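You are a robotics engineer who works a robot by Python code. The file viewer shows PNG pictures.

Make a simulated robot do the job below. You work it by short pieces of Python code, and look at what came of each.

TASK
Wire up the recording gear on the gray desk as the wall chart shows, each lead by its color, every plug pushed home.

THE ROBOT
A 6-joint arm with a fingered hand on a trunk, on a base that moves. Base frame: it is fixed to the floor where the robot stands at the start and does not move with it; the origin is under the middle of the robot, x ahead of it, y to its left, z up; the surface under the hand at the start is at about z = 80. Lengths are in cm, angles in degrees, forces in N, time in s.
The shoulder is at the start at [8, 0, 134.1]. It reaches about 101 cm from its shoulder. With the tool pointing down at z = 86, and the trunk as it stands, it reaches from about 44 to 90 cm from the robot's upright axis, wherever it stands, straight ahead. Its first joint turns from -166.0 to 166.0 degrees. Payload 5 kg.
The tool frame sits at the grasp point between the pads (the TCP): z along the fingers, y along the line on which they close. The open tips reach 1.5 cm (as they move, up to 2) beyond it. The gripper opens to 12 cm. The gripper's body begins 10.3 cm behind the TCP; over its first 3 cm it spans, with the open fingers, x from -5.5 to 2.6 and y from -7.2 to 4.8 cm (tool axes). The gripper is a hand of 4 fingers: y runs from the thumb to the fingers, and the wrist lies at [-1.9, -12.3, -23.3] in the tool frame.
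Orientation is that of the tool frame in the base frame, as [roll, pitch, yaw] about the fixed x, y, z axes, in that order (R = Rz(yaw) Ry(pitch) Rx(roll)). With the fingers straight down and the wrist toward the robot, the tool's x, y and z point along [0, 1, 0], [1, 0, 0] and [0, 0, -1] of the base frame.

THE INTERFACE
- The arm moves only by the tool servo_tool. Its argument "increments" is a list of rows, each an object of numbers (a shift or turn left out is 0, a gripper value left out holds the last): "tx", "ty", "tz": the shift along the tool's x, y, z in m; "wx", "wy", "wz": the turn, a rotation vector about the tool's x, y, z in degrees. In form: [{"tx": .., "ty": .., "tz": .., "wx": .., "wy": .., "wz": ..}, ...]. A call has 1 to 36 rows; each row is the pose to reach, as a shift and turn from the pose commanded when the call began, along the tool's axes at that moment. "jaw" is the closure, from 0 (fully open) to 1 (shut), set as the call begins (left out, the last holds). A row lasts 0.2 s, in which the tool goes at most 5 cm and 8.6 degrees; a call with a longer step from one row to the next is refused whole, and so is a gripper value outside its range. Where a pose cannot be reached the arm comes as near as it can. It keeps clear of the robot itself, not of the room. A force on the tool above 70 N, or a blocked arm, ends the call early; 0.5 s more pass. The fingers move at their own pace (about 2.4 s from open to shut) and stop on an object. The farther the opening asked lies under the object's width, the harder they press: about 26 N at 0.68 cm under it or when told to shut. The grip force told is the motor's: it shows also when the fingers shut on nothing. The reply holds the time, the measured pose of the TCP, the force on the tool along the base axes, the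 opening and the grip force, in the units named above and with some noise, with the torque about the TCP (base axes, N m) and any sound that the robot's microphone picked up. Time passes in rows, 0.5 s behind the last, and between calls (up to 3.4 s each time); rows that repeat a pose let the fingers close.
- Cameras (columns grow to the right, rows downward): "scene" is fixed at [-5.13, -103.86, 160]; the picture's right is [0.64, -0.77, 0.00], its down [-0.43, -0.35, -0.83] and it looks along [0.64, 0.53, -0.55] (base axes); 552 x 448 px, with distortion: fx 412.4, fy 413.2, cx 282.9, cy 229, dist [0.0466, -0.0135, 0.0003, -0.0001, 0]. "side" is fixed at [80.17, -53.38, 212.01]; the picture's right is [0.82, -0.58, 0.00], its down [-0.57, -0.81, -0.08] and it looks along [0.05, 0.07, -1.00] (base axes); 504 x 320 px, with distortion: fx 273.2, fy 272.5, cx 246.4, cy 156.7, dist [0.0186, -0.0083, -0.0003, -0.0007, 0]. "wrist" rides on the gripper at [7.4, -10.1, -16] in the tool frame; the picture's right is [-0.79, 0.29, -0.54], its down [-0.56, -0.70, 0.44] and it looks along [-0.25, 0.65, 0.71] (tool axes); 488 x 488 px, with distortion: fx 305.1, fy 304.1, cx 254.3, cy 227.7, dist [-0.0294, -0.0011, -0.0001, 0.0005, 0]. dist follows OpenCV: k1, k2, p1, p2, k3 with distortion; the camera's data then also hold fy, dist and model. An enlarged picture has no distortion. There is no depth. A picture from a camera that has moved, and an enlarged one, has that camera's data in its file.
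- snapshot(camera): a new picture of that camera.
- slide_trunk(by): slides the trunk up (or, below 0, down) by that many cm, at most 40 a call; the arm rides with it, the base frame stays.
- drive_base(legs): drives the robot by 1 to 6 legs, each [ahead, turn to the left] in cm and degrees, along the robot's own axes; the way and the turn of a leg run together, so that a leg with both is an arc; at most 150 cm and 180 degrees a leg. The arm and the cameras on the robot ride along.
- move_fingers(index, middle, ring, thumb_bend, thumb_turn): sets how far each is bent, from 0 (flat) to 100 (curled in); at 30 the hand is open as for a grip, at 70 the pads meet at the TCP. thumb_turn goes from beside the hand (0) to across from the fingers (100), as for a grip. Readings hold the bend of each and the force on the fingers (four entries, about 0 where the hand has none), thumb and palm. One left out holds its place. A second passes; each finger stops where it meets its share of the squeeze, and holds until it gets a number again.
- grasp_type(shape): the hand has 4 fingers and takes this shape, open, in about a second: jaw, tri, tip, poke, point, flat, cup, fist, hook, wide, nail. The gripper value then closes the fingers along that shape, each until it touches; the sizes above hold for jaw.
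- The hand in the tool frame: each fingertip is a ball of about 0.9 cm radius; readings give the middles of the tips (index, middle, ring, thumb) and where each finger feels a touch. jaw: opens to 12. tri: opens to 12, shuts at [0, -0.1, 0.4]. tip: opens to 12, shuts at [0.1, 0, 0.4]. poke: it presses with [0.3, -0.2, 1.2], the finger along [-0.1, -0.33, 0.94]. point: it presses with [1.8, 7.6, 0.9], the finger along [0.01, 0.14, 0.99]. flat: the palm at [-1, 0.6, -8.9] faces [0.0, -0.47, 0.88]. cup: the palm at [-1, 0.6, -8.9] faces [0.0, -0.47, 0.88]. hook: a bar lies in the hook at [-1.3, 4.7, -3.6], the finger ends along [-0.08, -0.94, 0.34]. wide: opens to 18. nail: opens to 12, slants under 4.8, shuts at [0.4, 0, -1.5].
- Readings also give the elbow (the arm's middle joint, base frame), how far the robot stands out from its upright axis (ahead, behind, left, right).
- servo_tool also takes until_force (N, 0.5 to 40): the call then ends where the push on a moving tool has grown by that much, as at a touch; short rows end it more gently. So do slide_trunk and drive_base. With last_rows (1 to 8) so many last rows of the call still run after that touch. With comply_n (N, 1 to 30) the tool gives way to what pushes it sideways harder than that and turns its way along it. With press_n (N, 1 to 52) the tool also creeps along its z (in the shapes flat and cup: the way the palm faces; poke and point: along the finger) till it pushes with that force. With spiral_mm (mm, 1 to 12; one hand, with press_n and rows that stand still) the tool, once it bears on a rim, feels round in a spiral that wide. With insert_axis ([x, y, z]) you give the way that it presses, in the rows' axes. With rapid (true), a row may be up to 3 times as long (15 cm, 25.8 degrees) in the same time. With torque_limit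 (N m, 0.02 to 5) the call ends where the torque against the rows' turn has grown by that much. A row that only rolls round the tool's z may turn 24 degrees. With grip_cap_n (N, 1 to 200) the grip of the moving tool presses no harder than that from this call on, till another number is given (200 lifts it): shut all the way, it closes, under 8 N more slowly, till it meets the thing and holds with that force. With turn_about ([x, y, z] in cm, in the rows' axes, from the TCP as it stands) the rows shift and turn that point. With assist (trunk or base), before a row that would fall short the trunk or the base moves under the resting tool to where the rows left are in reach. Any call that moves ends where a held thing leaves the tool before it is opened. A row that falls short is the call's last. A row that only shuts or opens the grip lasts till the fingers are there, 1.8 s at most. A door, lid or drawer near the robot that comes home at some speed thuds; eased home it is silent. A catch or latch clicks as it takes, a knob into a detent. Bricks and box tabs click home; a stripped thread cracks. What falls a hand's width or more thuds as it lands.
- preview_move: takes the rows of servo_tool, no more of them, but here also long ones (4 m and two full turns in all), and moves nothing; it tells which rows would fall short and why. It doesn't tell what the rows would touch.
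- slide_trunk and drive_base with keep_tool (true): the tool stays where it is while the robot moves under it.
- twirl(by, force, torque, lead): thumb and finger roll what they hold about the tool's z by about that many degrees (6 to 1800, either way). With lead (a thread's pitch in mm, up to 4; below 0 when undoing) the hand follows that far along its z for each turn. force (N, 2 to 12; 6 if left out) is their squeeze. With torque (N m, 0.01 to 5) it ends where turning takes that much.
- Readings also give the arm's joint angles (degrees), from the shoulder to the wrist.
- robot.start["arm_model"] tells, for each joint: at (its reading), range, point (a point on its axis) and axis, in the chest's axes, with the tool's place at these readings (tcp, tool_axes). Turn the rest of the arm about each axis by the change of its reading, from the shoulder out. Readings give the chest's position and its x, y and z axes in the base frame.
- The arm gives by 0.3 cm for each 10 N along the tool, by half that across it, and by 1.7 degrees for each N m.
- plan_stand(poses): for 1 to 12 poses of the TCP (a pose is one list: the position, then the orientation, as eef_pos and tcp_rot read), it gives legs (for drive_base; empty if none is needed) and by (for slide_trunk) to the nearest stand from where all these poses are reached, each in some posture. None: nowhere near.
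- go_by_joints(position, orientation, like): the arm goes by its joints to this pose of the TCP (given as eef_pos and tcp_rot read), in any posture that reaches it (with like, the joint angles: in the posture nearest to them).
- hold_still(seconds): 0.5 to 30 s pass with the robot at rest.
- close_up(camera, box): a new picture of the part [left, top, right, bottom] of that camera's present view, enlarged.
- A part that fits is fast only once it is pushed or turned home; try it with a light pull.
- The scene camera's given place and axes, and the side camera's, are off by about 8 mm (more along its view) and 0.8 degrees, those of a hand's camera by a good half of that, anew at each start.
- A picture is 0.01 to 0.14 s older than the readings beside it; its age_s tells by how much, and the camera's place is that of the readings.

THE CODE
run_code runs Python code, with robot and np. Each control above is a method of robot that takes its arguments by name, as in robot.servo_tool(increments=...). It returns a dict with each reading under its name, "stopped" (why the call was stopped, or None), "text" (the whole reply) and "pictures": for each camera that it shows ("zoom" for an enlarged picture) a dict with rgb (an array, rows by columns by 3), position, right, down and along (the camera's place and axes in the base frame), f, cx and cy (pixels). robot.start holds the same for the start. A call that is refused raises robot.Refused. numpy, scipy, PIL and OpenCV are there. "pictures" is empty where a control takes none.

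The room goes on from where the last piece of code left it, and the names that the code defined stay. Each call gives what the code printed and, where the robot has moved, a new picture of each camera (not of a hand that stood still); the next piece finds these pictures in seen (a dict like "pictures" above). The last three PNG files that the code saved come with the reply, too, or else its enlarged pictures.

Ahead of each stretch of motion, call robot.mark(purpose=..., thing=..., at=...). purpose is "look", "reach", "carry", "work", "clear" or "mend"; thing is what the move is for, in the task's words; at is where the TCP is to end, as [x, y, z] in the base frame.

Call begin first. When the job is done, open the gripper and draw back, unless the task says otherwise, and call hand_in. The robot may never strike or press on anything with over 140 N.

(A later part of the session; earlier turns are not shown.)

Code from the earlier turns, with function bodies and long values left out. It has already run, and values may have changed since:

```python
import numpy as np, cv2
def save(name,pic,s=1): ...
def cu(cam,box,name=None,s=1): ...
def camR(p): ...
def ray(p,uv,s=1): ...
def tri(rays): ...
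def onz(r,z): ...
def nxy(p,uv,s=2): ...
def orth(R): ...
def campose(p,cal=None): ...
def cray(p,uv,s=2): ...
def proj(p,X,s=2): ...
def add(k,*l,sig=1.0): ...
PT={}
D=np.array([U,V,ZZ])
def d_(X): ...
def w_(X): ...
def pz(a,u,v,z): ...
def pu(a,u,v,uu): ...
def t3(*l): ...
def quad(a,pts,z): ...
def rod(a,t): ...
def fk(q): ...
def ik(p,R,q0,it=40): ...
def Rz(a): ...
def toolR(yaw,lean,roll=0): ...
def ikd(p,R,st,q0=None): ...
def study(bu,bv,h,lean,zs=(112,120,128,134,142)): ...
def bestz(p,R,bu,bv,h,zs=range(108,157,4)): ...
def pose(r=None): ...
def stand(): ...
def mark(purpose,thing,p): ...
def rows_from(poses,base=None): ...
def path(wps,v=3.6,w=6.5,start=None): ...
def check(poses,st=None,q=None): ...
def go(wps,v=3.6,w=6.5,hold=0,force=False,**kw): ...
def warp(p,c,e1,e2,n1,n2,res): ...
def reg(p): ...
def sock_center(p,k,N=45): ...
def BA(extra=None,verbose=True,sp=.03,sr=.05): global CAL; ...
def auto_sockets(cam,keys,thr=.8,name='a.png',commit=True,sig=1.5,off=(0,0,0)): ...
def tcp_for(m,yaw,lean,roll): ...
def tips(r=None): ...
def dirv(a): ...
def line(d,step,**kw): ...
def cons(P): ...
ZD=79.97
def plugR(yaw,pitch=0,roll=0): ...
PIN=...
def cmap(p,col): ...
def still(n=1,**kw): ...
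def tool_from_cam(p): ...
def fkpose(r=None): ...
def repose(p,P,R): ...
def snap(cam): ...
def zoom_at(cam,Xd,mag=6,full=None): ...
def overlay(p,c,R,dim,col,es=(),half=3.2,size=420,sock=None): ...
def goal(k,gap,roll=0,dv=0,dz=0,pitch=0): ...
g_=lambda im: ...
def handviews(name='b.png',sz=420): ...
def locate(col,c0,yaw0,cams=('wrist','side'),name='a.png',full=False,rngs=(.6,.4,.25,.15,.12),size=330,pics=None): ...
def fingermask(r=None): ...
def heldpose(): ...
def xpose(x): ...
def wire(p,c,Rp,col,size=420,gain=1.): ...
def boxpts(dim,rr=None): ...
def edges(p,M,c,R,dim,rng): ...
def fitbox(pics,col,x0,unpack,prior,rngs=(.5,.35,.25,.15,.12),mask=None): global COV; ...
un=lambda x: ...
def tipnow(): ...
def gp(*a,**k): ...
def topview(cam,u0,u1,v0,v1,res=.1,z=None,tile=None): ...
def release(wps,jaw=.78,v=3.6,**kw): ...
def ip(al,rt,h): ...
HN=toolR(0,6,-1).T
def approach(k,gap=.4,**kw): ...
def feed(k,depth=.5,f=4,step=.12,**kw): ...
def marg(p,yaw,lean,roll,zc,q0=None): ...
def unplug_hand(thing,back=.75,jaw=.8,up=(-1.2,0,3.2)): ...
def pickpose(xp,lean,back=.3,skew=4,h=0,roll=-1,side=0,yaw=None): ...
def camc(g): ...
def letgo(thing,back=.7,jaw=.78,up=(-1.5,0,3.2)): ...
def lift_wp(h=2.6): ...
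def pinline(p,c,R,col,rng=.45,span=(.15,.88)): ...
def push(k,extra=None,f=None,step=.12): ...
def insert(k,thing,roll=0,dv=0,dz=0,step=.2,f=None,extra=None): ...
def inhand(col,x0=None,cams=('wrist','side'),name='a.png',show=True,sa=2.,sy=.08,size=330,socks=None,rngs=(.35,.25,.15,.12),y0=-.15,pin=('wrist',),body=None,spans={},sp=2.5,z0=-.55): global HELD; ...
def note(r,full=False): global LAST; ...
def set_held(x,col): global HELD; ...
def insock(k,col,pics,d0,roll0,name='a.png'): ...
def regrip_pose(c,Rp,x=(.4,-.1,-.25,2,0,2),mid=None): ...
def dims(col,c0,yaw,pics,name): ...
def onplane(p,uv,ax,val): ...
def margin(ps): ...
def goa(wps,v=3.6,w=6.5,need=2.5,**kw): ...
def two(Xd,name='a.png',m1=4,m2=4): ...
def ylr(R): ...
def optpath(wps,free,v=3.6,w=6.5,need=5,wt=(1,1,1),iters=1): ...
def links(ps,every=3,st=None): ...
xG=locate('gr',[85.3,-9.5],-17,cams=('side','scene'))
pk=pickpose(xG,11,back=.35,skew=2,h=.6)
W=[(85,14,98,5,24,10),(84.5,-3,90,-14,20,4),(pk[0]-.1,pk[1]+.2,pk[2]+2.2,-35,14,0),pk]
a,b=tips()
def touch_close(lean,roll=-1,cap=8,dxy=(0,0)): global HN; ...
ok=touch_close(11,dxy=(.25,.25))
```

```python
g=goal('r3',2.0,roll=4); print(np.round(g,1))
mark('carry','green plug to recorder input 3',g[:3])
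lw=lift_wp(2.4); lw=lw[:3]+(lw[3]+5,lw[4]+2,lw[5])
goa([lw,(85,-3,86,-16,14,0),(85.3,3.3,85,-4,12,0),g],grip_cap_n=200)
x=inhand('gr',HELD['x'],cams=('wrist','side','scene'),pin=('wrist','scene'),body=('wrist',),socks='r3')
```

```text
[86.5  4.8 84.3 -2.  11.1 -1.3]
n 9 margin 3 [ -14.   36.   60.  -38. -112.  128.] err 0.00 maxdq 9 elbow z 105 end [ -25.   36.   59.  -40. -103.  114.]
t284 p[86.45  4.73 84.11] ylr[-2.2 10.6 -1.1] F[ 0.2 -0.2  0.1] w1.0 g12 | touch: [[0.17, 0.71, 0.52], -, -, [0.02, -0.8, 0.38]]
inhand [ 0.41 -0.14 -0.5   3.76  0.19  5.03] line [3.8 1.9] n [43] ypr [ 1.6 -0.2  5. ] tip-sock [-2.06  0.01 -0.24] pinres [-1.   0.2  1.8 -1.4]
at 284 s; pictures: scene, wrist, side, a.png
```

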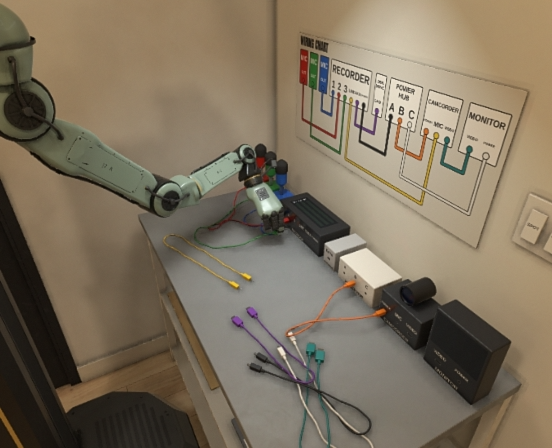

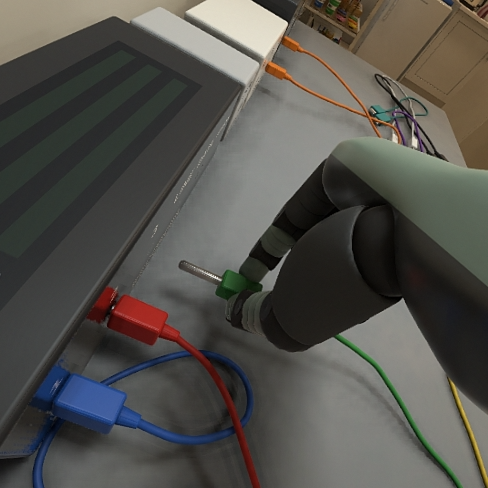

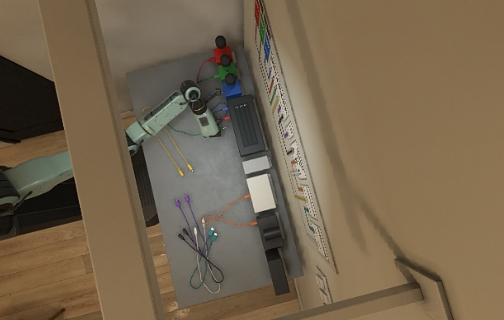

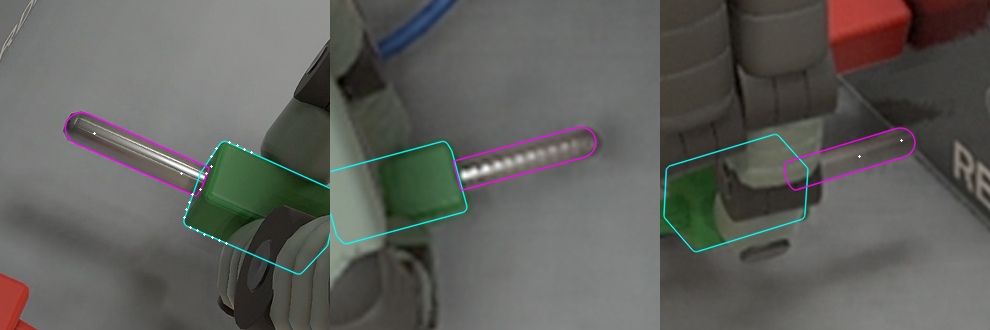

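```python
r=insert('r3','green plug into recorder input 3',roll=5)
two(d_(PT['r3'])-[2,0,0],'a.png',6,6)
```

```text
n 5 margin 12 [ -25.   37.   58.  -39. -103.  115.] err 0.01 maxdq 2 elbow z 107 end [ -24.   40.   53.  -39. -101.  117.]
t285 p[88.12  4.76 84.32] ylr[-3.2 11.2 -1.4] F[ 0.6 -0.3 -0.5] w1.0 g12 | touch: [[0.16, 0.75, 0.54], -, -, [-0.04, -0.74, 0.42]]
tip-sock [-0.38 -0.05  0.02]
t287 p[89.17  4.73 84.38] ylr[-3.  10.7 -1.3] F[ 0.6  0.7 -0.5] w0.9 g12 | touch: [[0.26, 0.7, 0.53], -, -, [0.03, -0.81, 0.36]]
tip-sock [ 0.66 -0.07  0.04]
t292 p[91.56  4.91 84.35] ylr[-3.5 10.2 -1. ] F[-5.4  1.8  0.6] w0.9 g26 STOP:force | touch: [[0.17, 0.77, 0.42], -, -, [-0.1, -0.65, 0.39]] | heard: snap
tip-sock [ 3.05  0.07 -0.03]
at 292 s; pictures: scene, wrist, side, a.png
```

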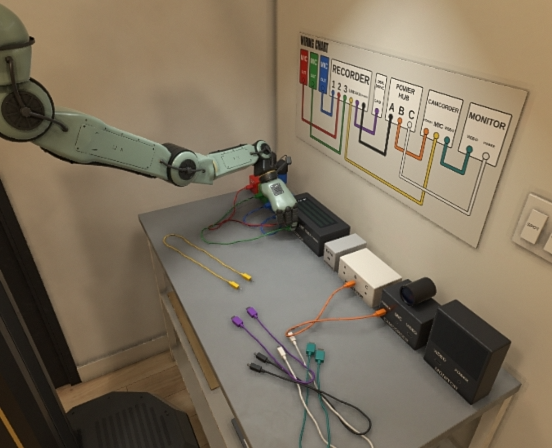

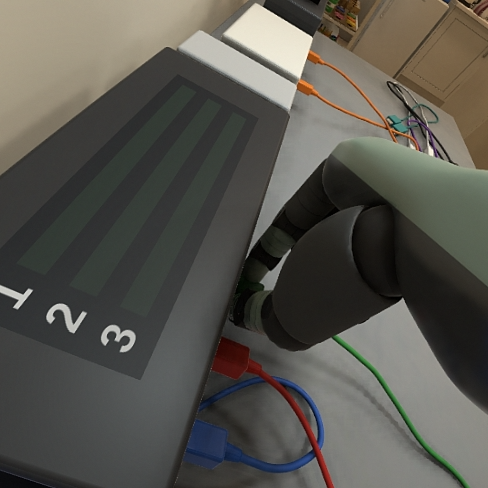

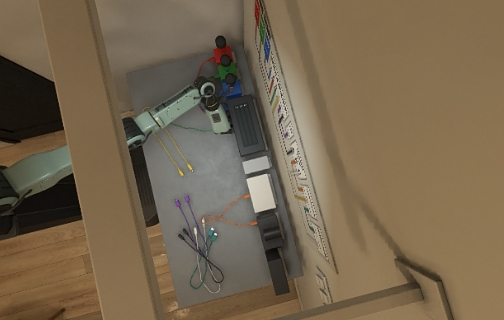

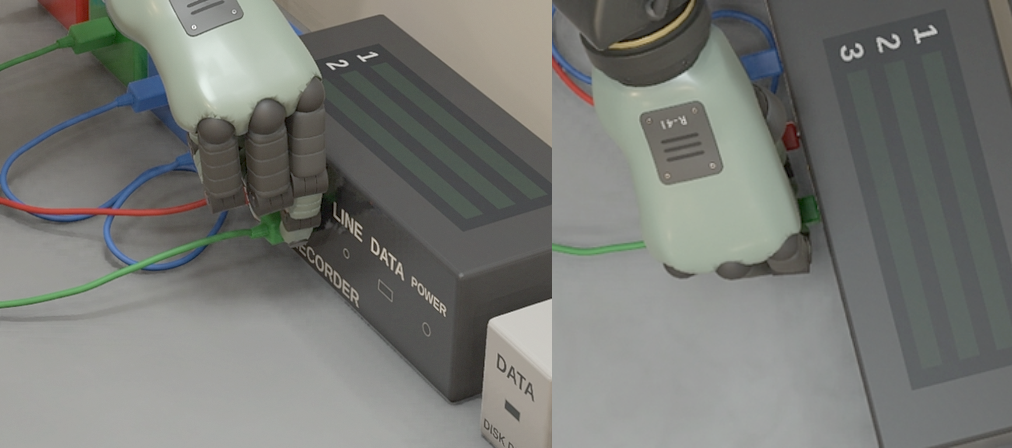

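```python
def crop(cam,X,half=2.2,size=260,mag=6):
    p=zoom_at(cam,X,mag); uv=proj(p,np.array([X])@D,1)[0]; s=np.linalg.norm(proj(p,np.array([np.array(X)+[0,0,1.]])@D,1)[0]-uv) if False else p['f']/np.linalg.norm(D@np.array(p['position'])-np.array(X))
    h=half*s; M=np.array([[size/(2*h),0,size/2-uv[0]*size/(2*h)],[0,size/(2*h),size/2-uv[1]*size/(2*h)]])
    return g_(cv2.warpAffine(p['rgb'],M,(size,size),flags=cv2.INTER_CUBIC))
save('b.png',np.hstack([crop('scene',d_(PT[k]),1.6) for k in ('rD','dD','cV','oV')]))
xP2=locate('pu',[59.3,-24.8],101,cams=('side','scene'),name='a.png')
xP1=locate('pu',[64.1,-23.6],96,cams=('side','scene'),name='c.png')
```

```text
pu [ 59.35 -24.89 104.85] [84, 89]
pu [ 64.13 -23.65  97.39] [85, 86]
at 292 s; pictures: b.png, a.png, c.png
```

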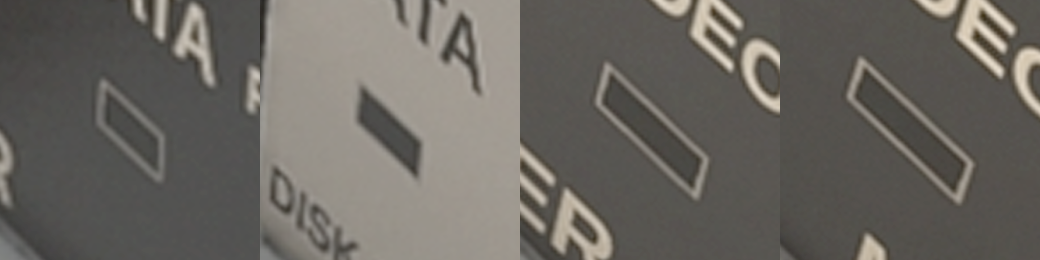

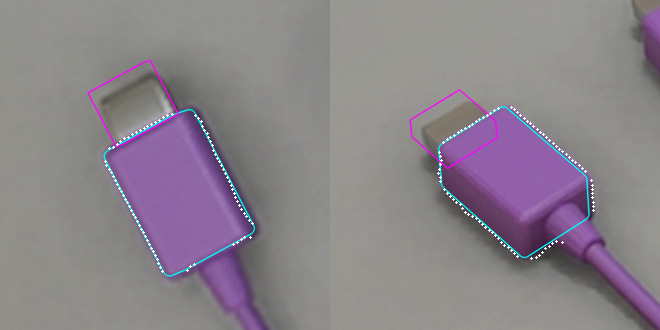

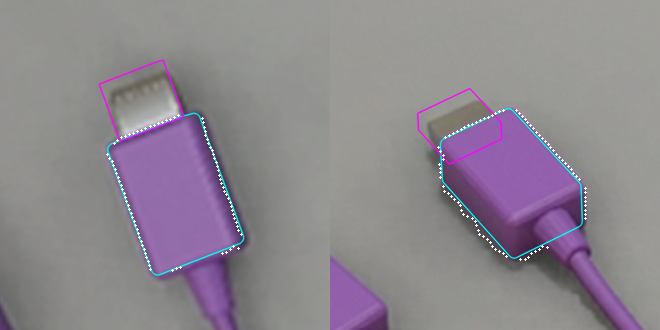

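```python
PIN['pu']=(.9,1.2,.45)
xY1=locate('ye',[69,-9.4],-70,cams=('side','scene'),name='a.png')
xY2=locate('ye',[64.3,-11.3],-70,cams=('side','scene'),name='b.png')
st=stand()
for zc in (150,152,154,156):
    s=[]
    for xx in (xY1,xY2):
        for sk,ro,le in ((3,-1,5),(-3,0,5)):
            pk=pickpose(xx,le,back=.3,skew=sk,roll=ro); s.append(marg(pk[:3],*pk[3:],zc))
    print(zc,s)
```

```text
ye [ 68.93  -9.5  -68.72] [74, 80]
ye [ 64.24 -11.26 -68.77] [74, 78]
150 ['1(47,-112,170)', '2(51,-112,164)', '-3(62,-118,167)', '-2(65,-117,162)']
152 ['0(39,-107,171)', '6(45,-108,165)', '0(57,-114,168)', '1(61,-113,163)']
154 ['0(29,-100,172)', '4(37,-102,167)', '2(51,-109,169)', '5(55,-109,164)']
156 ['--', '2(24,-94,169)', '1(44,-104,170)', '6(49,-104,165)']
at 292 s; pictures: a.png, b.png
```

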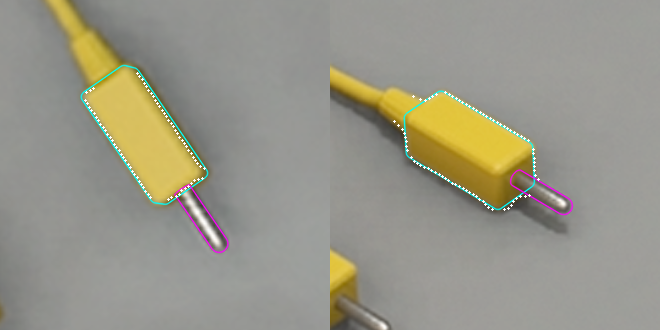

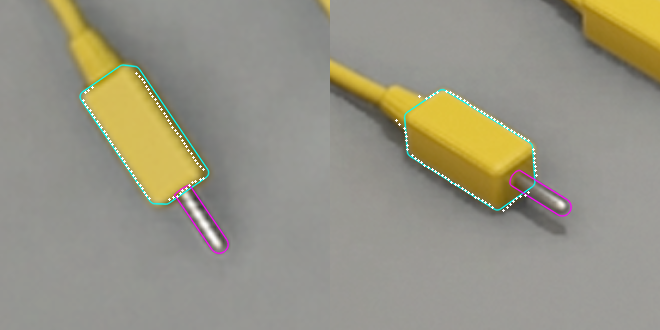

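```python
letgo('green plug in the recorder',back=.5,jaw=.8,up=(-2.5,0,3))
pk=pickpose(xY1,5,back=.3,skew=-1,h=.6,roll=-.5)
mark('reach','yellow plug',pk[:3])
note(robot.slide_trunk(by=15)); print(stand())
W=[(80,-1,96,-25,14,0),(72,-8,88,-52,10,0),(pk[0]+.1,pk[1],pk[2]+2,-63,7,0),pk]
print(margin(path(W)))
goa(W,need=1.5,jaw=.79)
x=locate('ye',xY1[:2],xY1[2],cams=('wrist','scene'))
a,b=tips(); print(a.round(2),b.round(2),((a+b)/2).round(2))
```

```text
t292 p[91.53  4.71 84.45] ylr[-3.6 10.7 -0.8] F[ 3.1  1.8 -2.3] w0.8 g26 | touch: [[0.25, 0.73, 0.55], -, -, [-0.07, -0.77, 0.39]]
n 6 margin 11 [ -24.   41.   55.  -39. -104.  114.] err 0.01 maxdq 6 elbow z 110 end [ -24.   41.   55.  -39. -104.  114.]
t295 p[88.82  4.79 87.42] ylr[-3.4 10.8 -0.8] F[ 0.5 -0.1 -0.4] w2.4 g0
t297 p[ 88.91   4.79 102.37] ylr[-3.4 10.7 -0.8] F[ 0.7 -1.  -0.2] w2.4 g0
(np.float64(17.01801008214825), np.float64(-8.72975560046789), np.float64(0.4408001369017745), np.float64(152.57))
0.01992929920126585
adjusted (10, 0) 2
n 14 margin 2 [ -15.   22.   64.  -28. -113.  146.] err 0.01 maxdq 7 elbow z 116 end [  -8.   29.   44.  -13. -108.  168.]
t300 p[68.51 -9.32 82.01] ylr[-67.5   5.   -0.5] F[ 0.7 -0.8  0.5] w2.4 g0
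ye [ 68.89  -9.59 -68.91] [64, 76]
[ 66.49 -10.29  81.58] [70.6  -8.51 81.67] [68.54 -9.4  81.63]
at 300 s; pictures: scene, wrist, side, a.png
```

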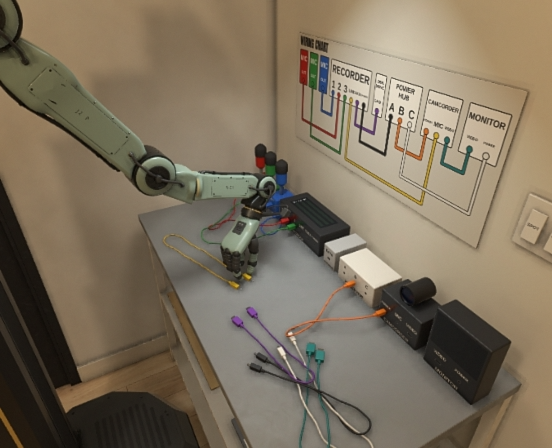

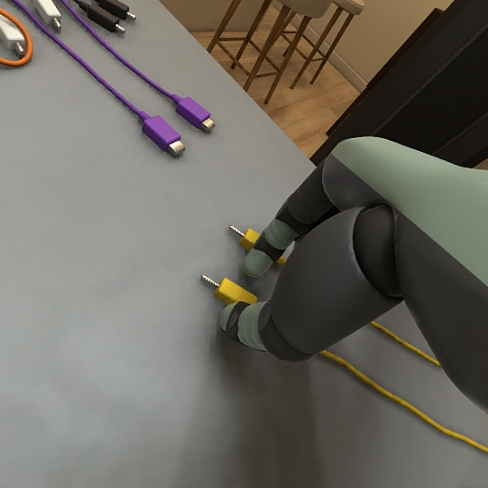

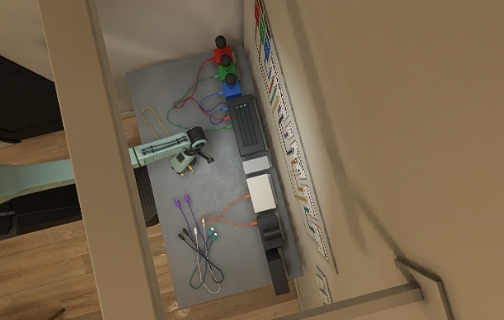

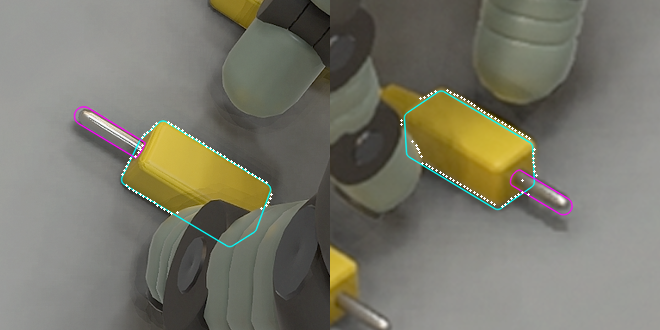

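```python
def corr(x,back=.3):
    a,b=tips(); m=(a+b)/2; return tuple((np.r_[x[:2],0]-back*dirv(x[2])-m)[:2])
c=corr(x); print(np.round(c,2))
ok=touch_close(5,-.5,dxy=c)
if ok: x=inhand('ye',[.3,-.12,-.5,3,0,3],cams=('wrist','scene'),pin=(),body=('wrist','scene'))
```

```text
[0.24 0.09]
t302 p[68.77 -9.07 81.61] ylr[-67.4   5.   -0.5] F[-0.8  1.2  0.3] w2.5 g0 STOP:force | touch: [[0.5, 2.33, 1.57], -, -, -]
tips [ 66.75 -10.05  81.18] [70.93 -8.22 81.28]
t304 p[68.81 -9.03 81.38] ylr[-67.4   5.2  -0.4] F[-0.1  0.3  3. ] w1.2 g8 | touch: [[0.25, 0.48, 0.51], -, -, [0.12, -1.24, 0.64]]
inhand [ 0.33 -0.14 -0.54  2.52  0.08  4.35] line [3.7 3. ] n [37, 38] ypr [-64.9   0.3   4.4]  pinres []
at 304 s; pictures: scene, wrist, side, a.png
```

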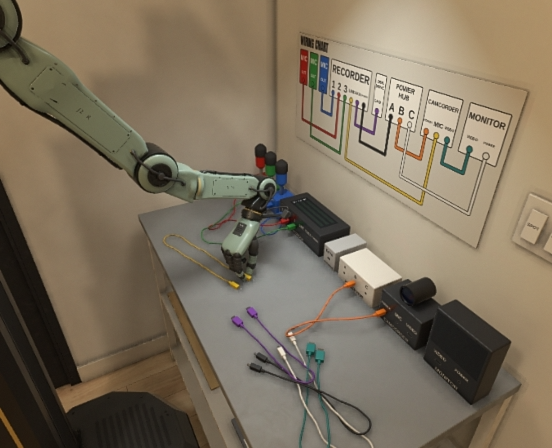

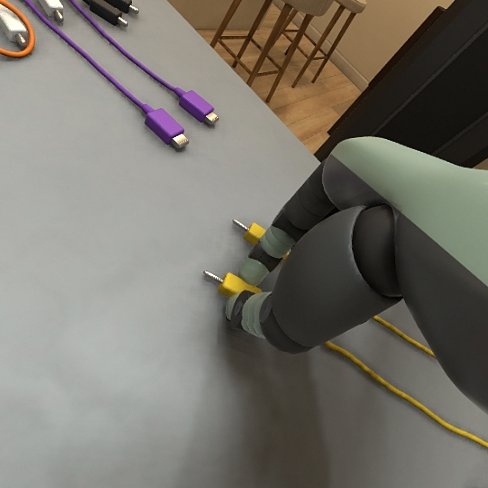

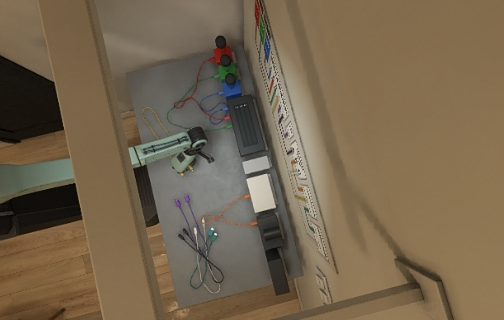

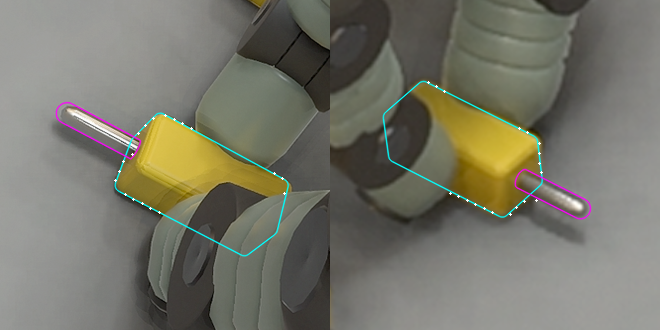

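```python
g=goal('rL',2.0,roll=4); print(np.round(g,1))
mark('carry','yellow plug to recorder LINE',g[:3])
lw=lift_wp(2.2); lw=lw[:3]+(lw[3]+7,lw[4]+2,lw[5])
goa([lw,(77,-5,91,-28,8,0),(g[0],g[1],g[2]+14.5)+g[3:]],grip_cap_n=200,need=2)
note(robot.slide_trunk(by=-14.5)); print(stand())
x=inhand('ye',HELD['x'],cams=('wrist','side','scene'),pin=('wrist',),body=('wrist','side'),socks='rL')
```

```text
[88.2  0.3 84.3 -2.   4.9 -0.9]
adjusted (10, 0) 4
n 14 margin 4 [ -14.   20.   63.  -27. -111.  145.] err 0.00 maxdq 6 elbow z 115 end [ -20.   41.   52.  -37. -102.  109.]
t308 p[88.3   0.31 98.71] ylr[-2.   4.8 -0.7] F[-0.3  0.2 -0.3] w0.7 g26 | touch: [[0.18, 0.46, 0.43], -, -, [-0.07, -0.64, 0.3]]
t310 p[88.31  0.15 84.26] ylr[-2.   4.9 -0.7] F[0.3 0.  0.2] w0.7 g26 | touch: [[0.18, 0.5, 0.43], -, -, [0.03, -0.64, 0.35]]
(np.float64(16.964996662169742), np.float64(-8.675078573279297), np.float64(0.4354326106454603), np.float64(138.12))
inhand [ 0.37 -0.06 -0.55  5.12 -0.43  3.7 ] line [5.2 3.9] n [34, 20] ypr [ 3.1 -0.5  3.5] tip-sock [-1.87 -0.02 -0.08] pinres [-0.9 -0. ]
at 310 s; pictures: scene, wrist, side, a.png
```

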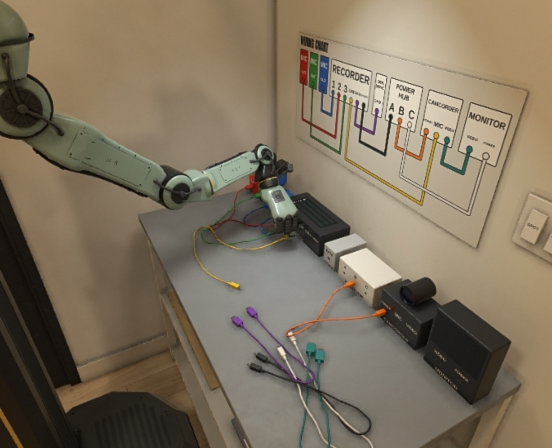

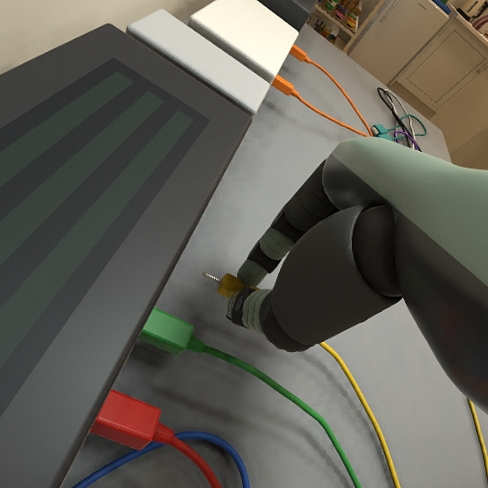

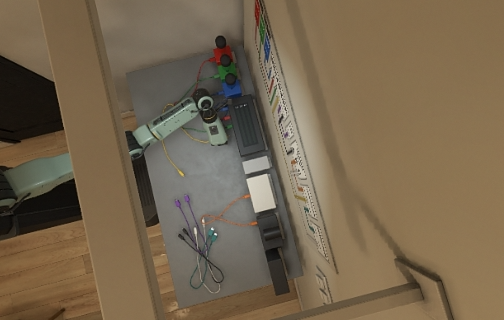

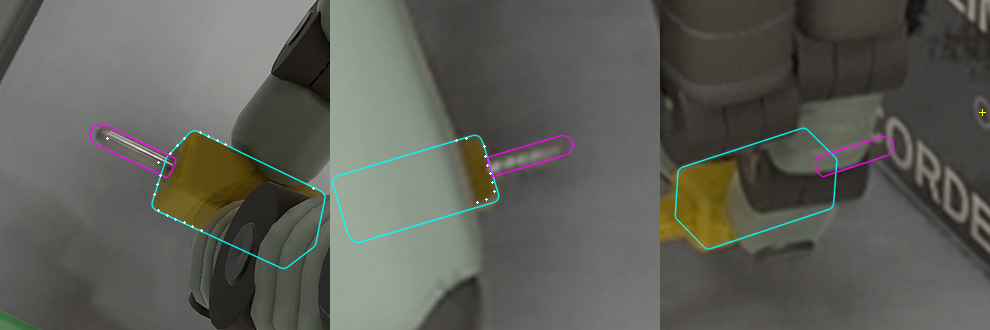

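```python
r=insert('rL','yellow plug into recorder LINE',roll=3.5,step=.14)
two(d_(PT['rL'])-[2,0,0],'a.png',6,6)
```

```text
n 3 margin 14 [ -19.   42.   50.  -37. -101.  110.] err 0.00 maxdq 5 elbow z 110 end [-19.  45.  43. -37. -99. 113.]
t311 p[89.72  0.45 84.31] ylr[-4.8  5.2 -0.9] F[-0.2  0.7  0. ] w0.7 g26 | touch: [[0.22, 0.5, 0.34], -, -, [0.15, -0.7, 0.29]]
tip-sock [-0.45  0.12 -0.02]
t313 p[90.74  0.37 84.31] ylr[-4.2  5.4 -0.6] F[-3.9  0.6  0. ] w0.7 g26 | touch: [[0.22, 0.44, 0.38], -, -, [0.1, -0.66, 0.35]]
tip-sock [ 0.57  0.08 -0.  ]
t316 p[91.84  0.21 84.33] ylr[-4.3  5.  -0.6] F[-14.3   1.7   2.3] w0.7 g26 | touch: [[0.13, 0.54, 0.45], -, -, [-0.01, -0.7, 0.27]] | heard: snap
tip-sock [ 1.67 -0.09 -0.01]
at 316 s; pictures: scene, wrist, side, a.png
```

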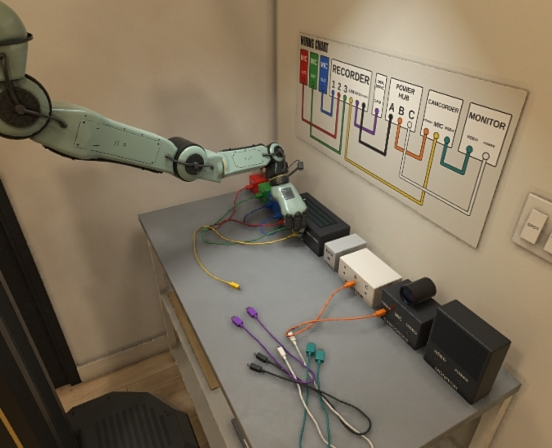

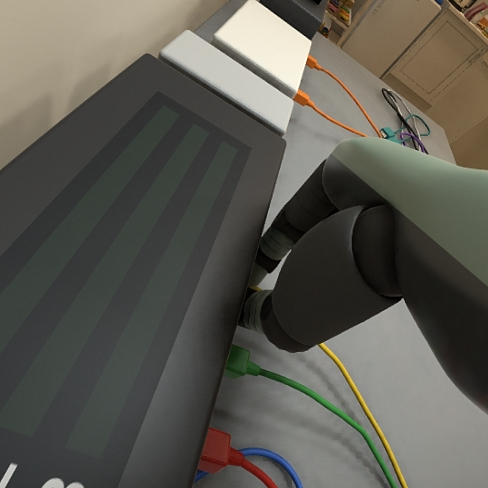

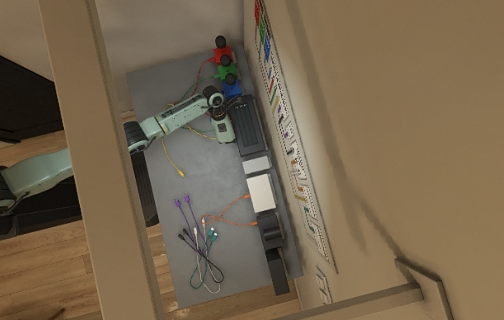

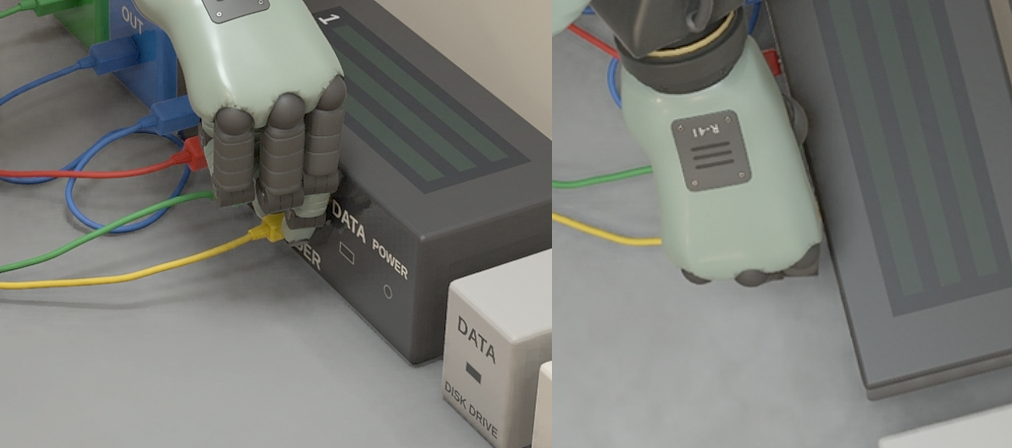

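```python
letgo('yellow plug in the recorder',back=.7,jaw=.82,up=(-2,0,3))
pk=pickpose(xP2,5,back=.3,skew=4,h=.6,roll=-1)
mark('reach','purple plug',pk[:3])
W=[(82,-5,92,15,6,0),(68,-18,90,65,5,0),(pk[0]+.3,pk[1]+.2,pk[2]+2.2,pk[3]-4,5,-1),pk]
goa(W,jaw=.745)
x=locate('pu',xP2[:2],xP2[2],cams=('wrist','scene'))
a,b=tips(); print(a.round(2),b.round(2),np.round(corr(x),2))
```

```text
t317 p[91.71  0.31 84.32] ylr[-4.1  5.4 -0.5] F[-2.   3.1  0.6] w0.7 g26 | touch: [[0.23, 0.48, 0.44], -, -, [0.12, -0.71, 0.32]]
n 6 margin 11 [ -19.   44.   51.  -37. -104.  109.] err 0.01 maxdq 6 elbow z 111 end [ -19.   44.   51.  -37. -104.  109.]
t319 p[89.67  0.29 87.09] ylr[-4.3  5.5 -0.4] F[-1.  -0.3 -0.6] w2.3 g0
n 19 margin 6 [ -17.   30.   82.  -40. -109.   88.] err 0.01 maxdq 14 elbow z 97 end [ 46.  -7. 116.  33. -89. -49.]
t323 p[ 59.52 -25.43  82.19] ylr[100.7   5.1  -1. ] F[ 0.5 -0.9 -0.8] w2.9 g0
pu [ 59.55 -24.98 104.22] [76, 87]
[ 61.83 -24.86  81.8 ] [ 56.96 -25.91  81.89] [0.22 0.11]
at 323 s; pictures: scene, wrist, side, a.png
```

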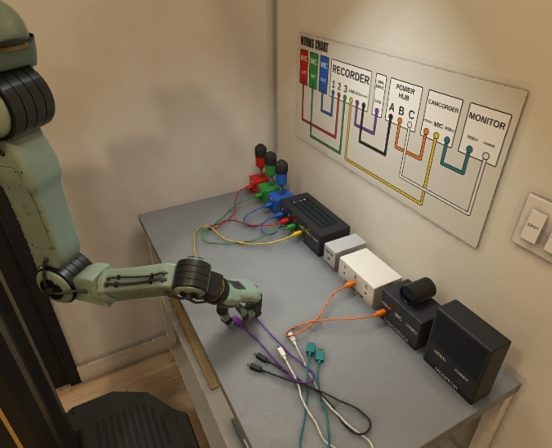

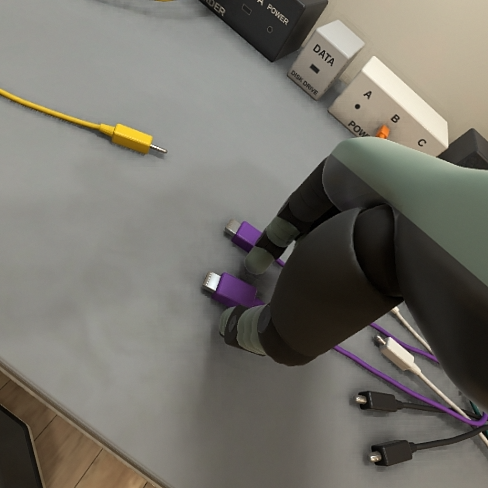

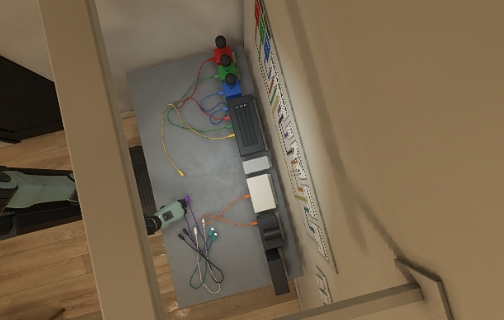

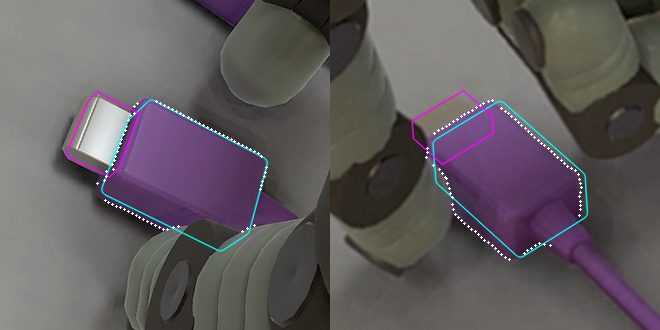

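```python
c=corr((x+xP2)/2); print(np.round(c,2))
ok=touch_close(5,-1,dxy=c)
if ok: x=inhand('pu',[.3,-.12,-.5,3,0,3],cams=('wrist','scene'),pin=(),body=('wrist','scene'))
```

```text
[0.13 0.16]
t325 p[ 59.56 -25.31  81.55] ylr[100.6   5.   -0.9] F[0.1 0.1 0.5] w3.1 g0 STOP:force
tips [ 61.87 -24.75  81.16] [ 57.   -25.79  81.26]
t328 p[ 59.51 -25.3   81.5 ] ylr[100.6   5.   -0.9] F[0.7 0.8 5.6] w1.5 g8 | touch: [[0.12, 0.94, 0.51], -, -, [0.21, -1.4, 0.78]]
inhand [ 0.24 -0.02 -0.52  4.3   2.68  0.52] line [2.5 2.3] n [42, 43] ypr [104.9   2.7   0.6]  pinres []
at 328 s; pictures: scene, wrist, side, a.png
```

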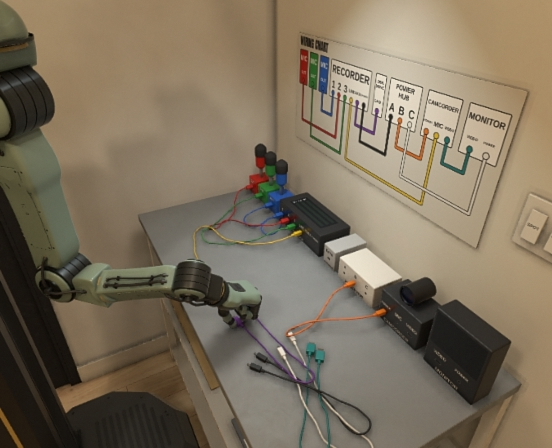

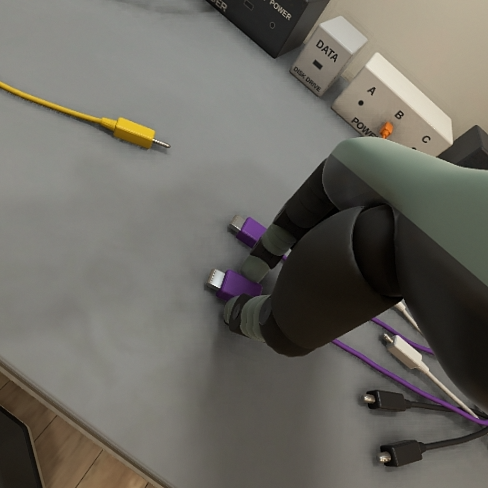

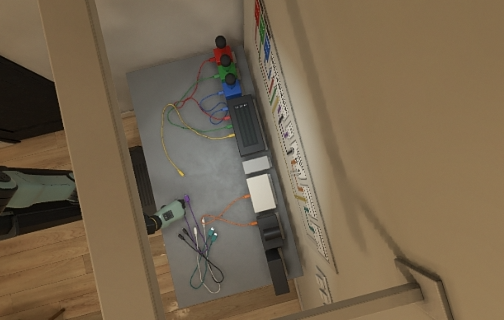

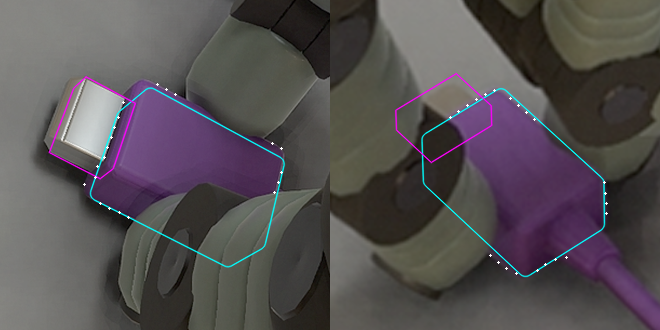

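```python
W=[(59.6,-26,85,100,5,-1),(62,-36,99,88,5,0),(66,-49,103,62,5,0),(73,-58,98.5,30,5,0),(81,-56,90.5,18,5,-1),(83.5,-47.5,84,28,5,-1),(83.6,-45.9,82.4,31,5,-1)]
mark('carry','purple plug, to unhook its lead',(83.6,-45.9,81.5))
goa(W,grip_cap_n=200)
save('b.png',topview('side',52,94,-72,-18,res=.055))
save('c.png',topview('scene',52,94,-72,-18,res=.055))
```

```text
n 25 margin 4 [  52.   13.  123.   33. -111.  -29.] err 0.01 maxdq 8 elbow z 97 end [ 31.  28.  71. -15. -63.  33.]
t333 p[ 83.67 -45.83  82.33] ylr[30.8  5.1 -0.9] F[ 0.6 -0.1  0.8] w1.2 g26 | touch: [[0.22, 0.97, 0.38], -, -, [0.06, -0.91, 0.31]]
at 333 s; pictures: scene, wrist, side, b.png, c.png
```

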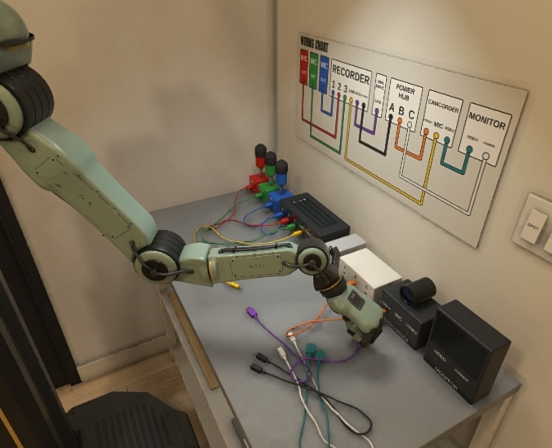

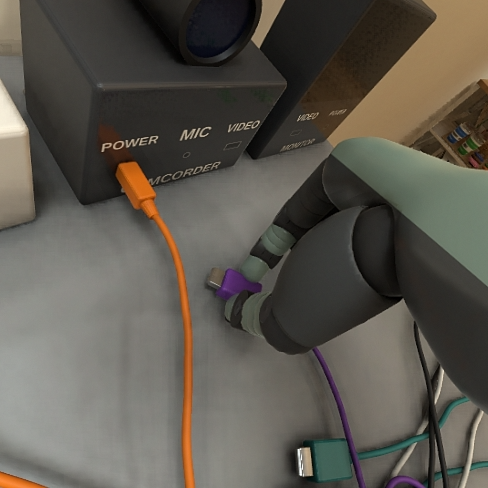

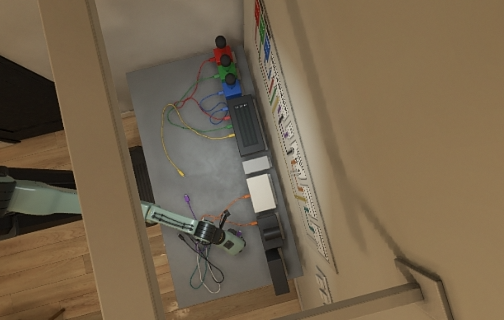

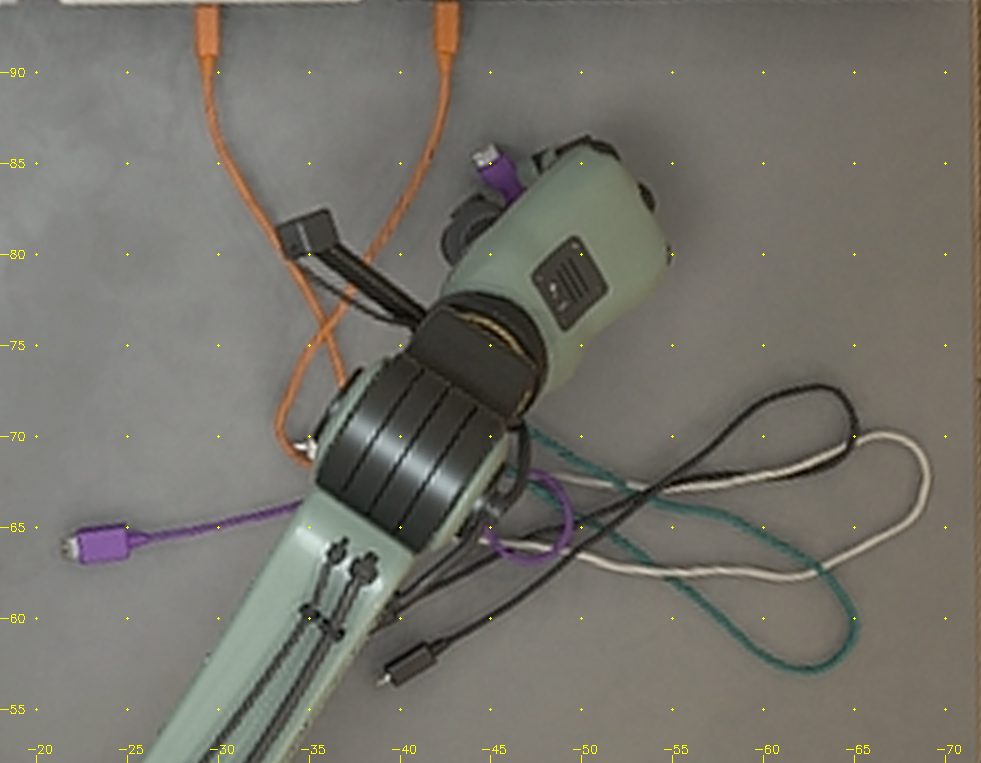

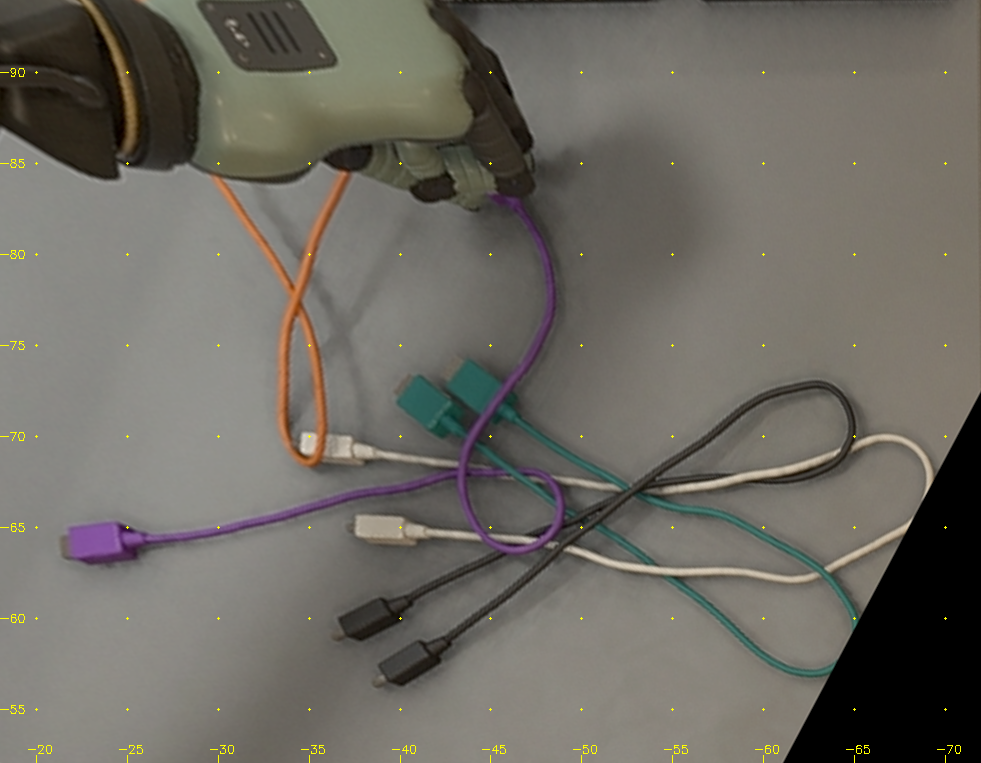

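```python
W=[(81,-48,90,36,7,0),(75,-53,101,44,14,0),(72,-58,106.5,46,22,0)]
mark('mend','purple lead',W[-1][:3])
goa(W)
two([68,-50,88],'a.png',3,3)
```

```text
n 11 margin 21 [ 58.  39.  90.  26. -94.   4.] err 0.00 maxdq 5 elbow z 104 end [ 58.  39.  90.  26. -94.   4.]
t336 p[ 71.91 -57.96 106.49] ylr[46.1 22.1  0.2] F[-0.5  0.9  0.5] w1.2 g26 | touch: [[0.17, 0.88, 0.43], -, -, [0.08, -0.87, 0.31]]
at 337 s; pictures: scene, wrist, side, a.png
```

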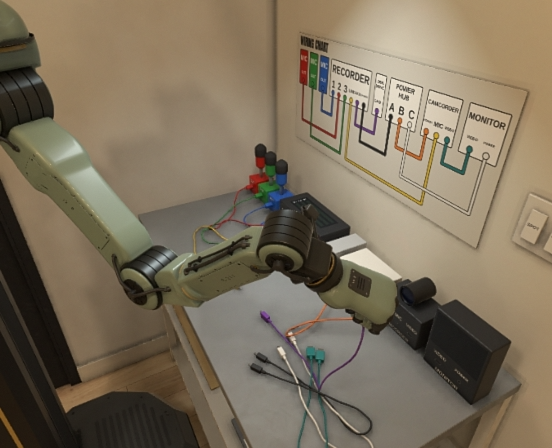

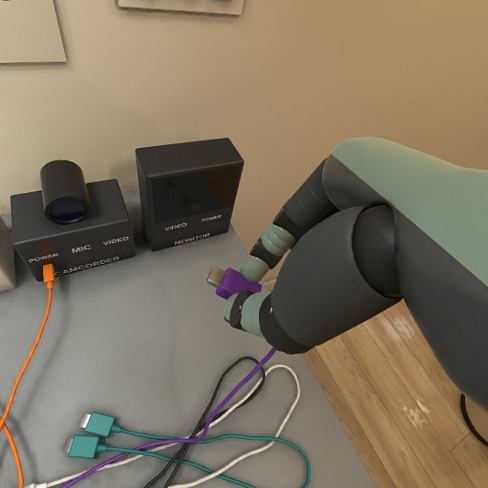

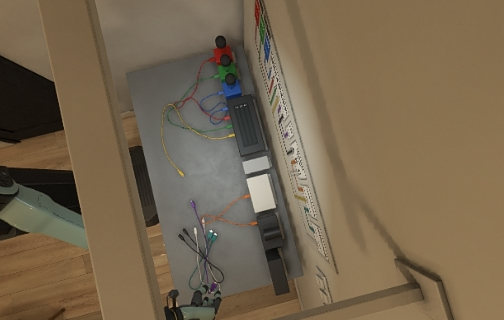

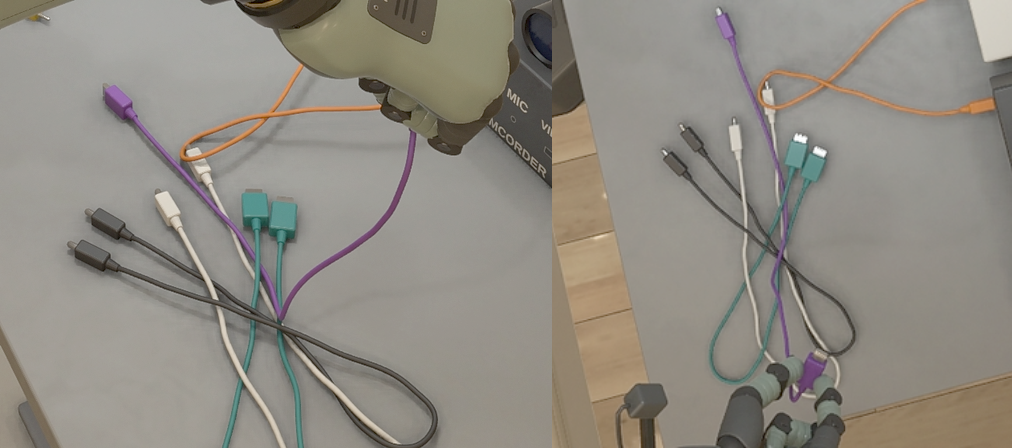

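```python
save('a.png',np.hstack([crop('side',[66,-26.5,80.8],3.5,400),crop('scene',[66,-26.5,80.8],3.5,400)]))
save('b.png',topview('side',52,82,-72,-18,res=.05))
save('c.png',g_(zoom_at('scene',[68,-47,82],6)['rgb']),2)
```

```text
at 337 s; pictures: a.png, b.png, c.png
```

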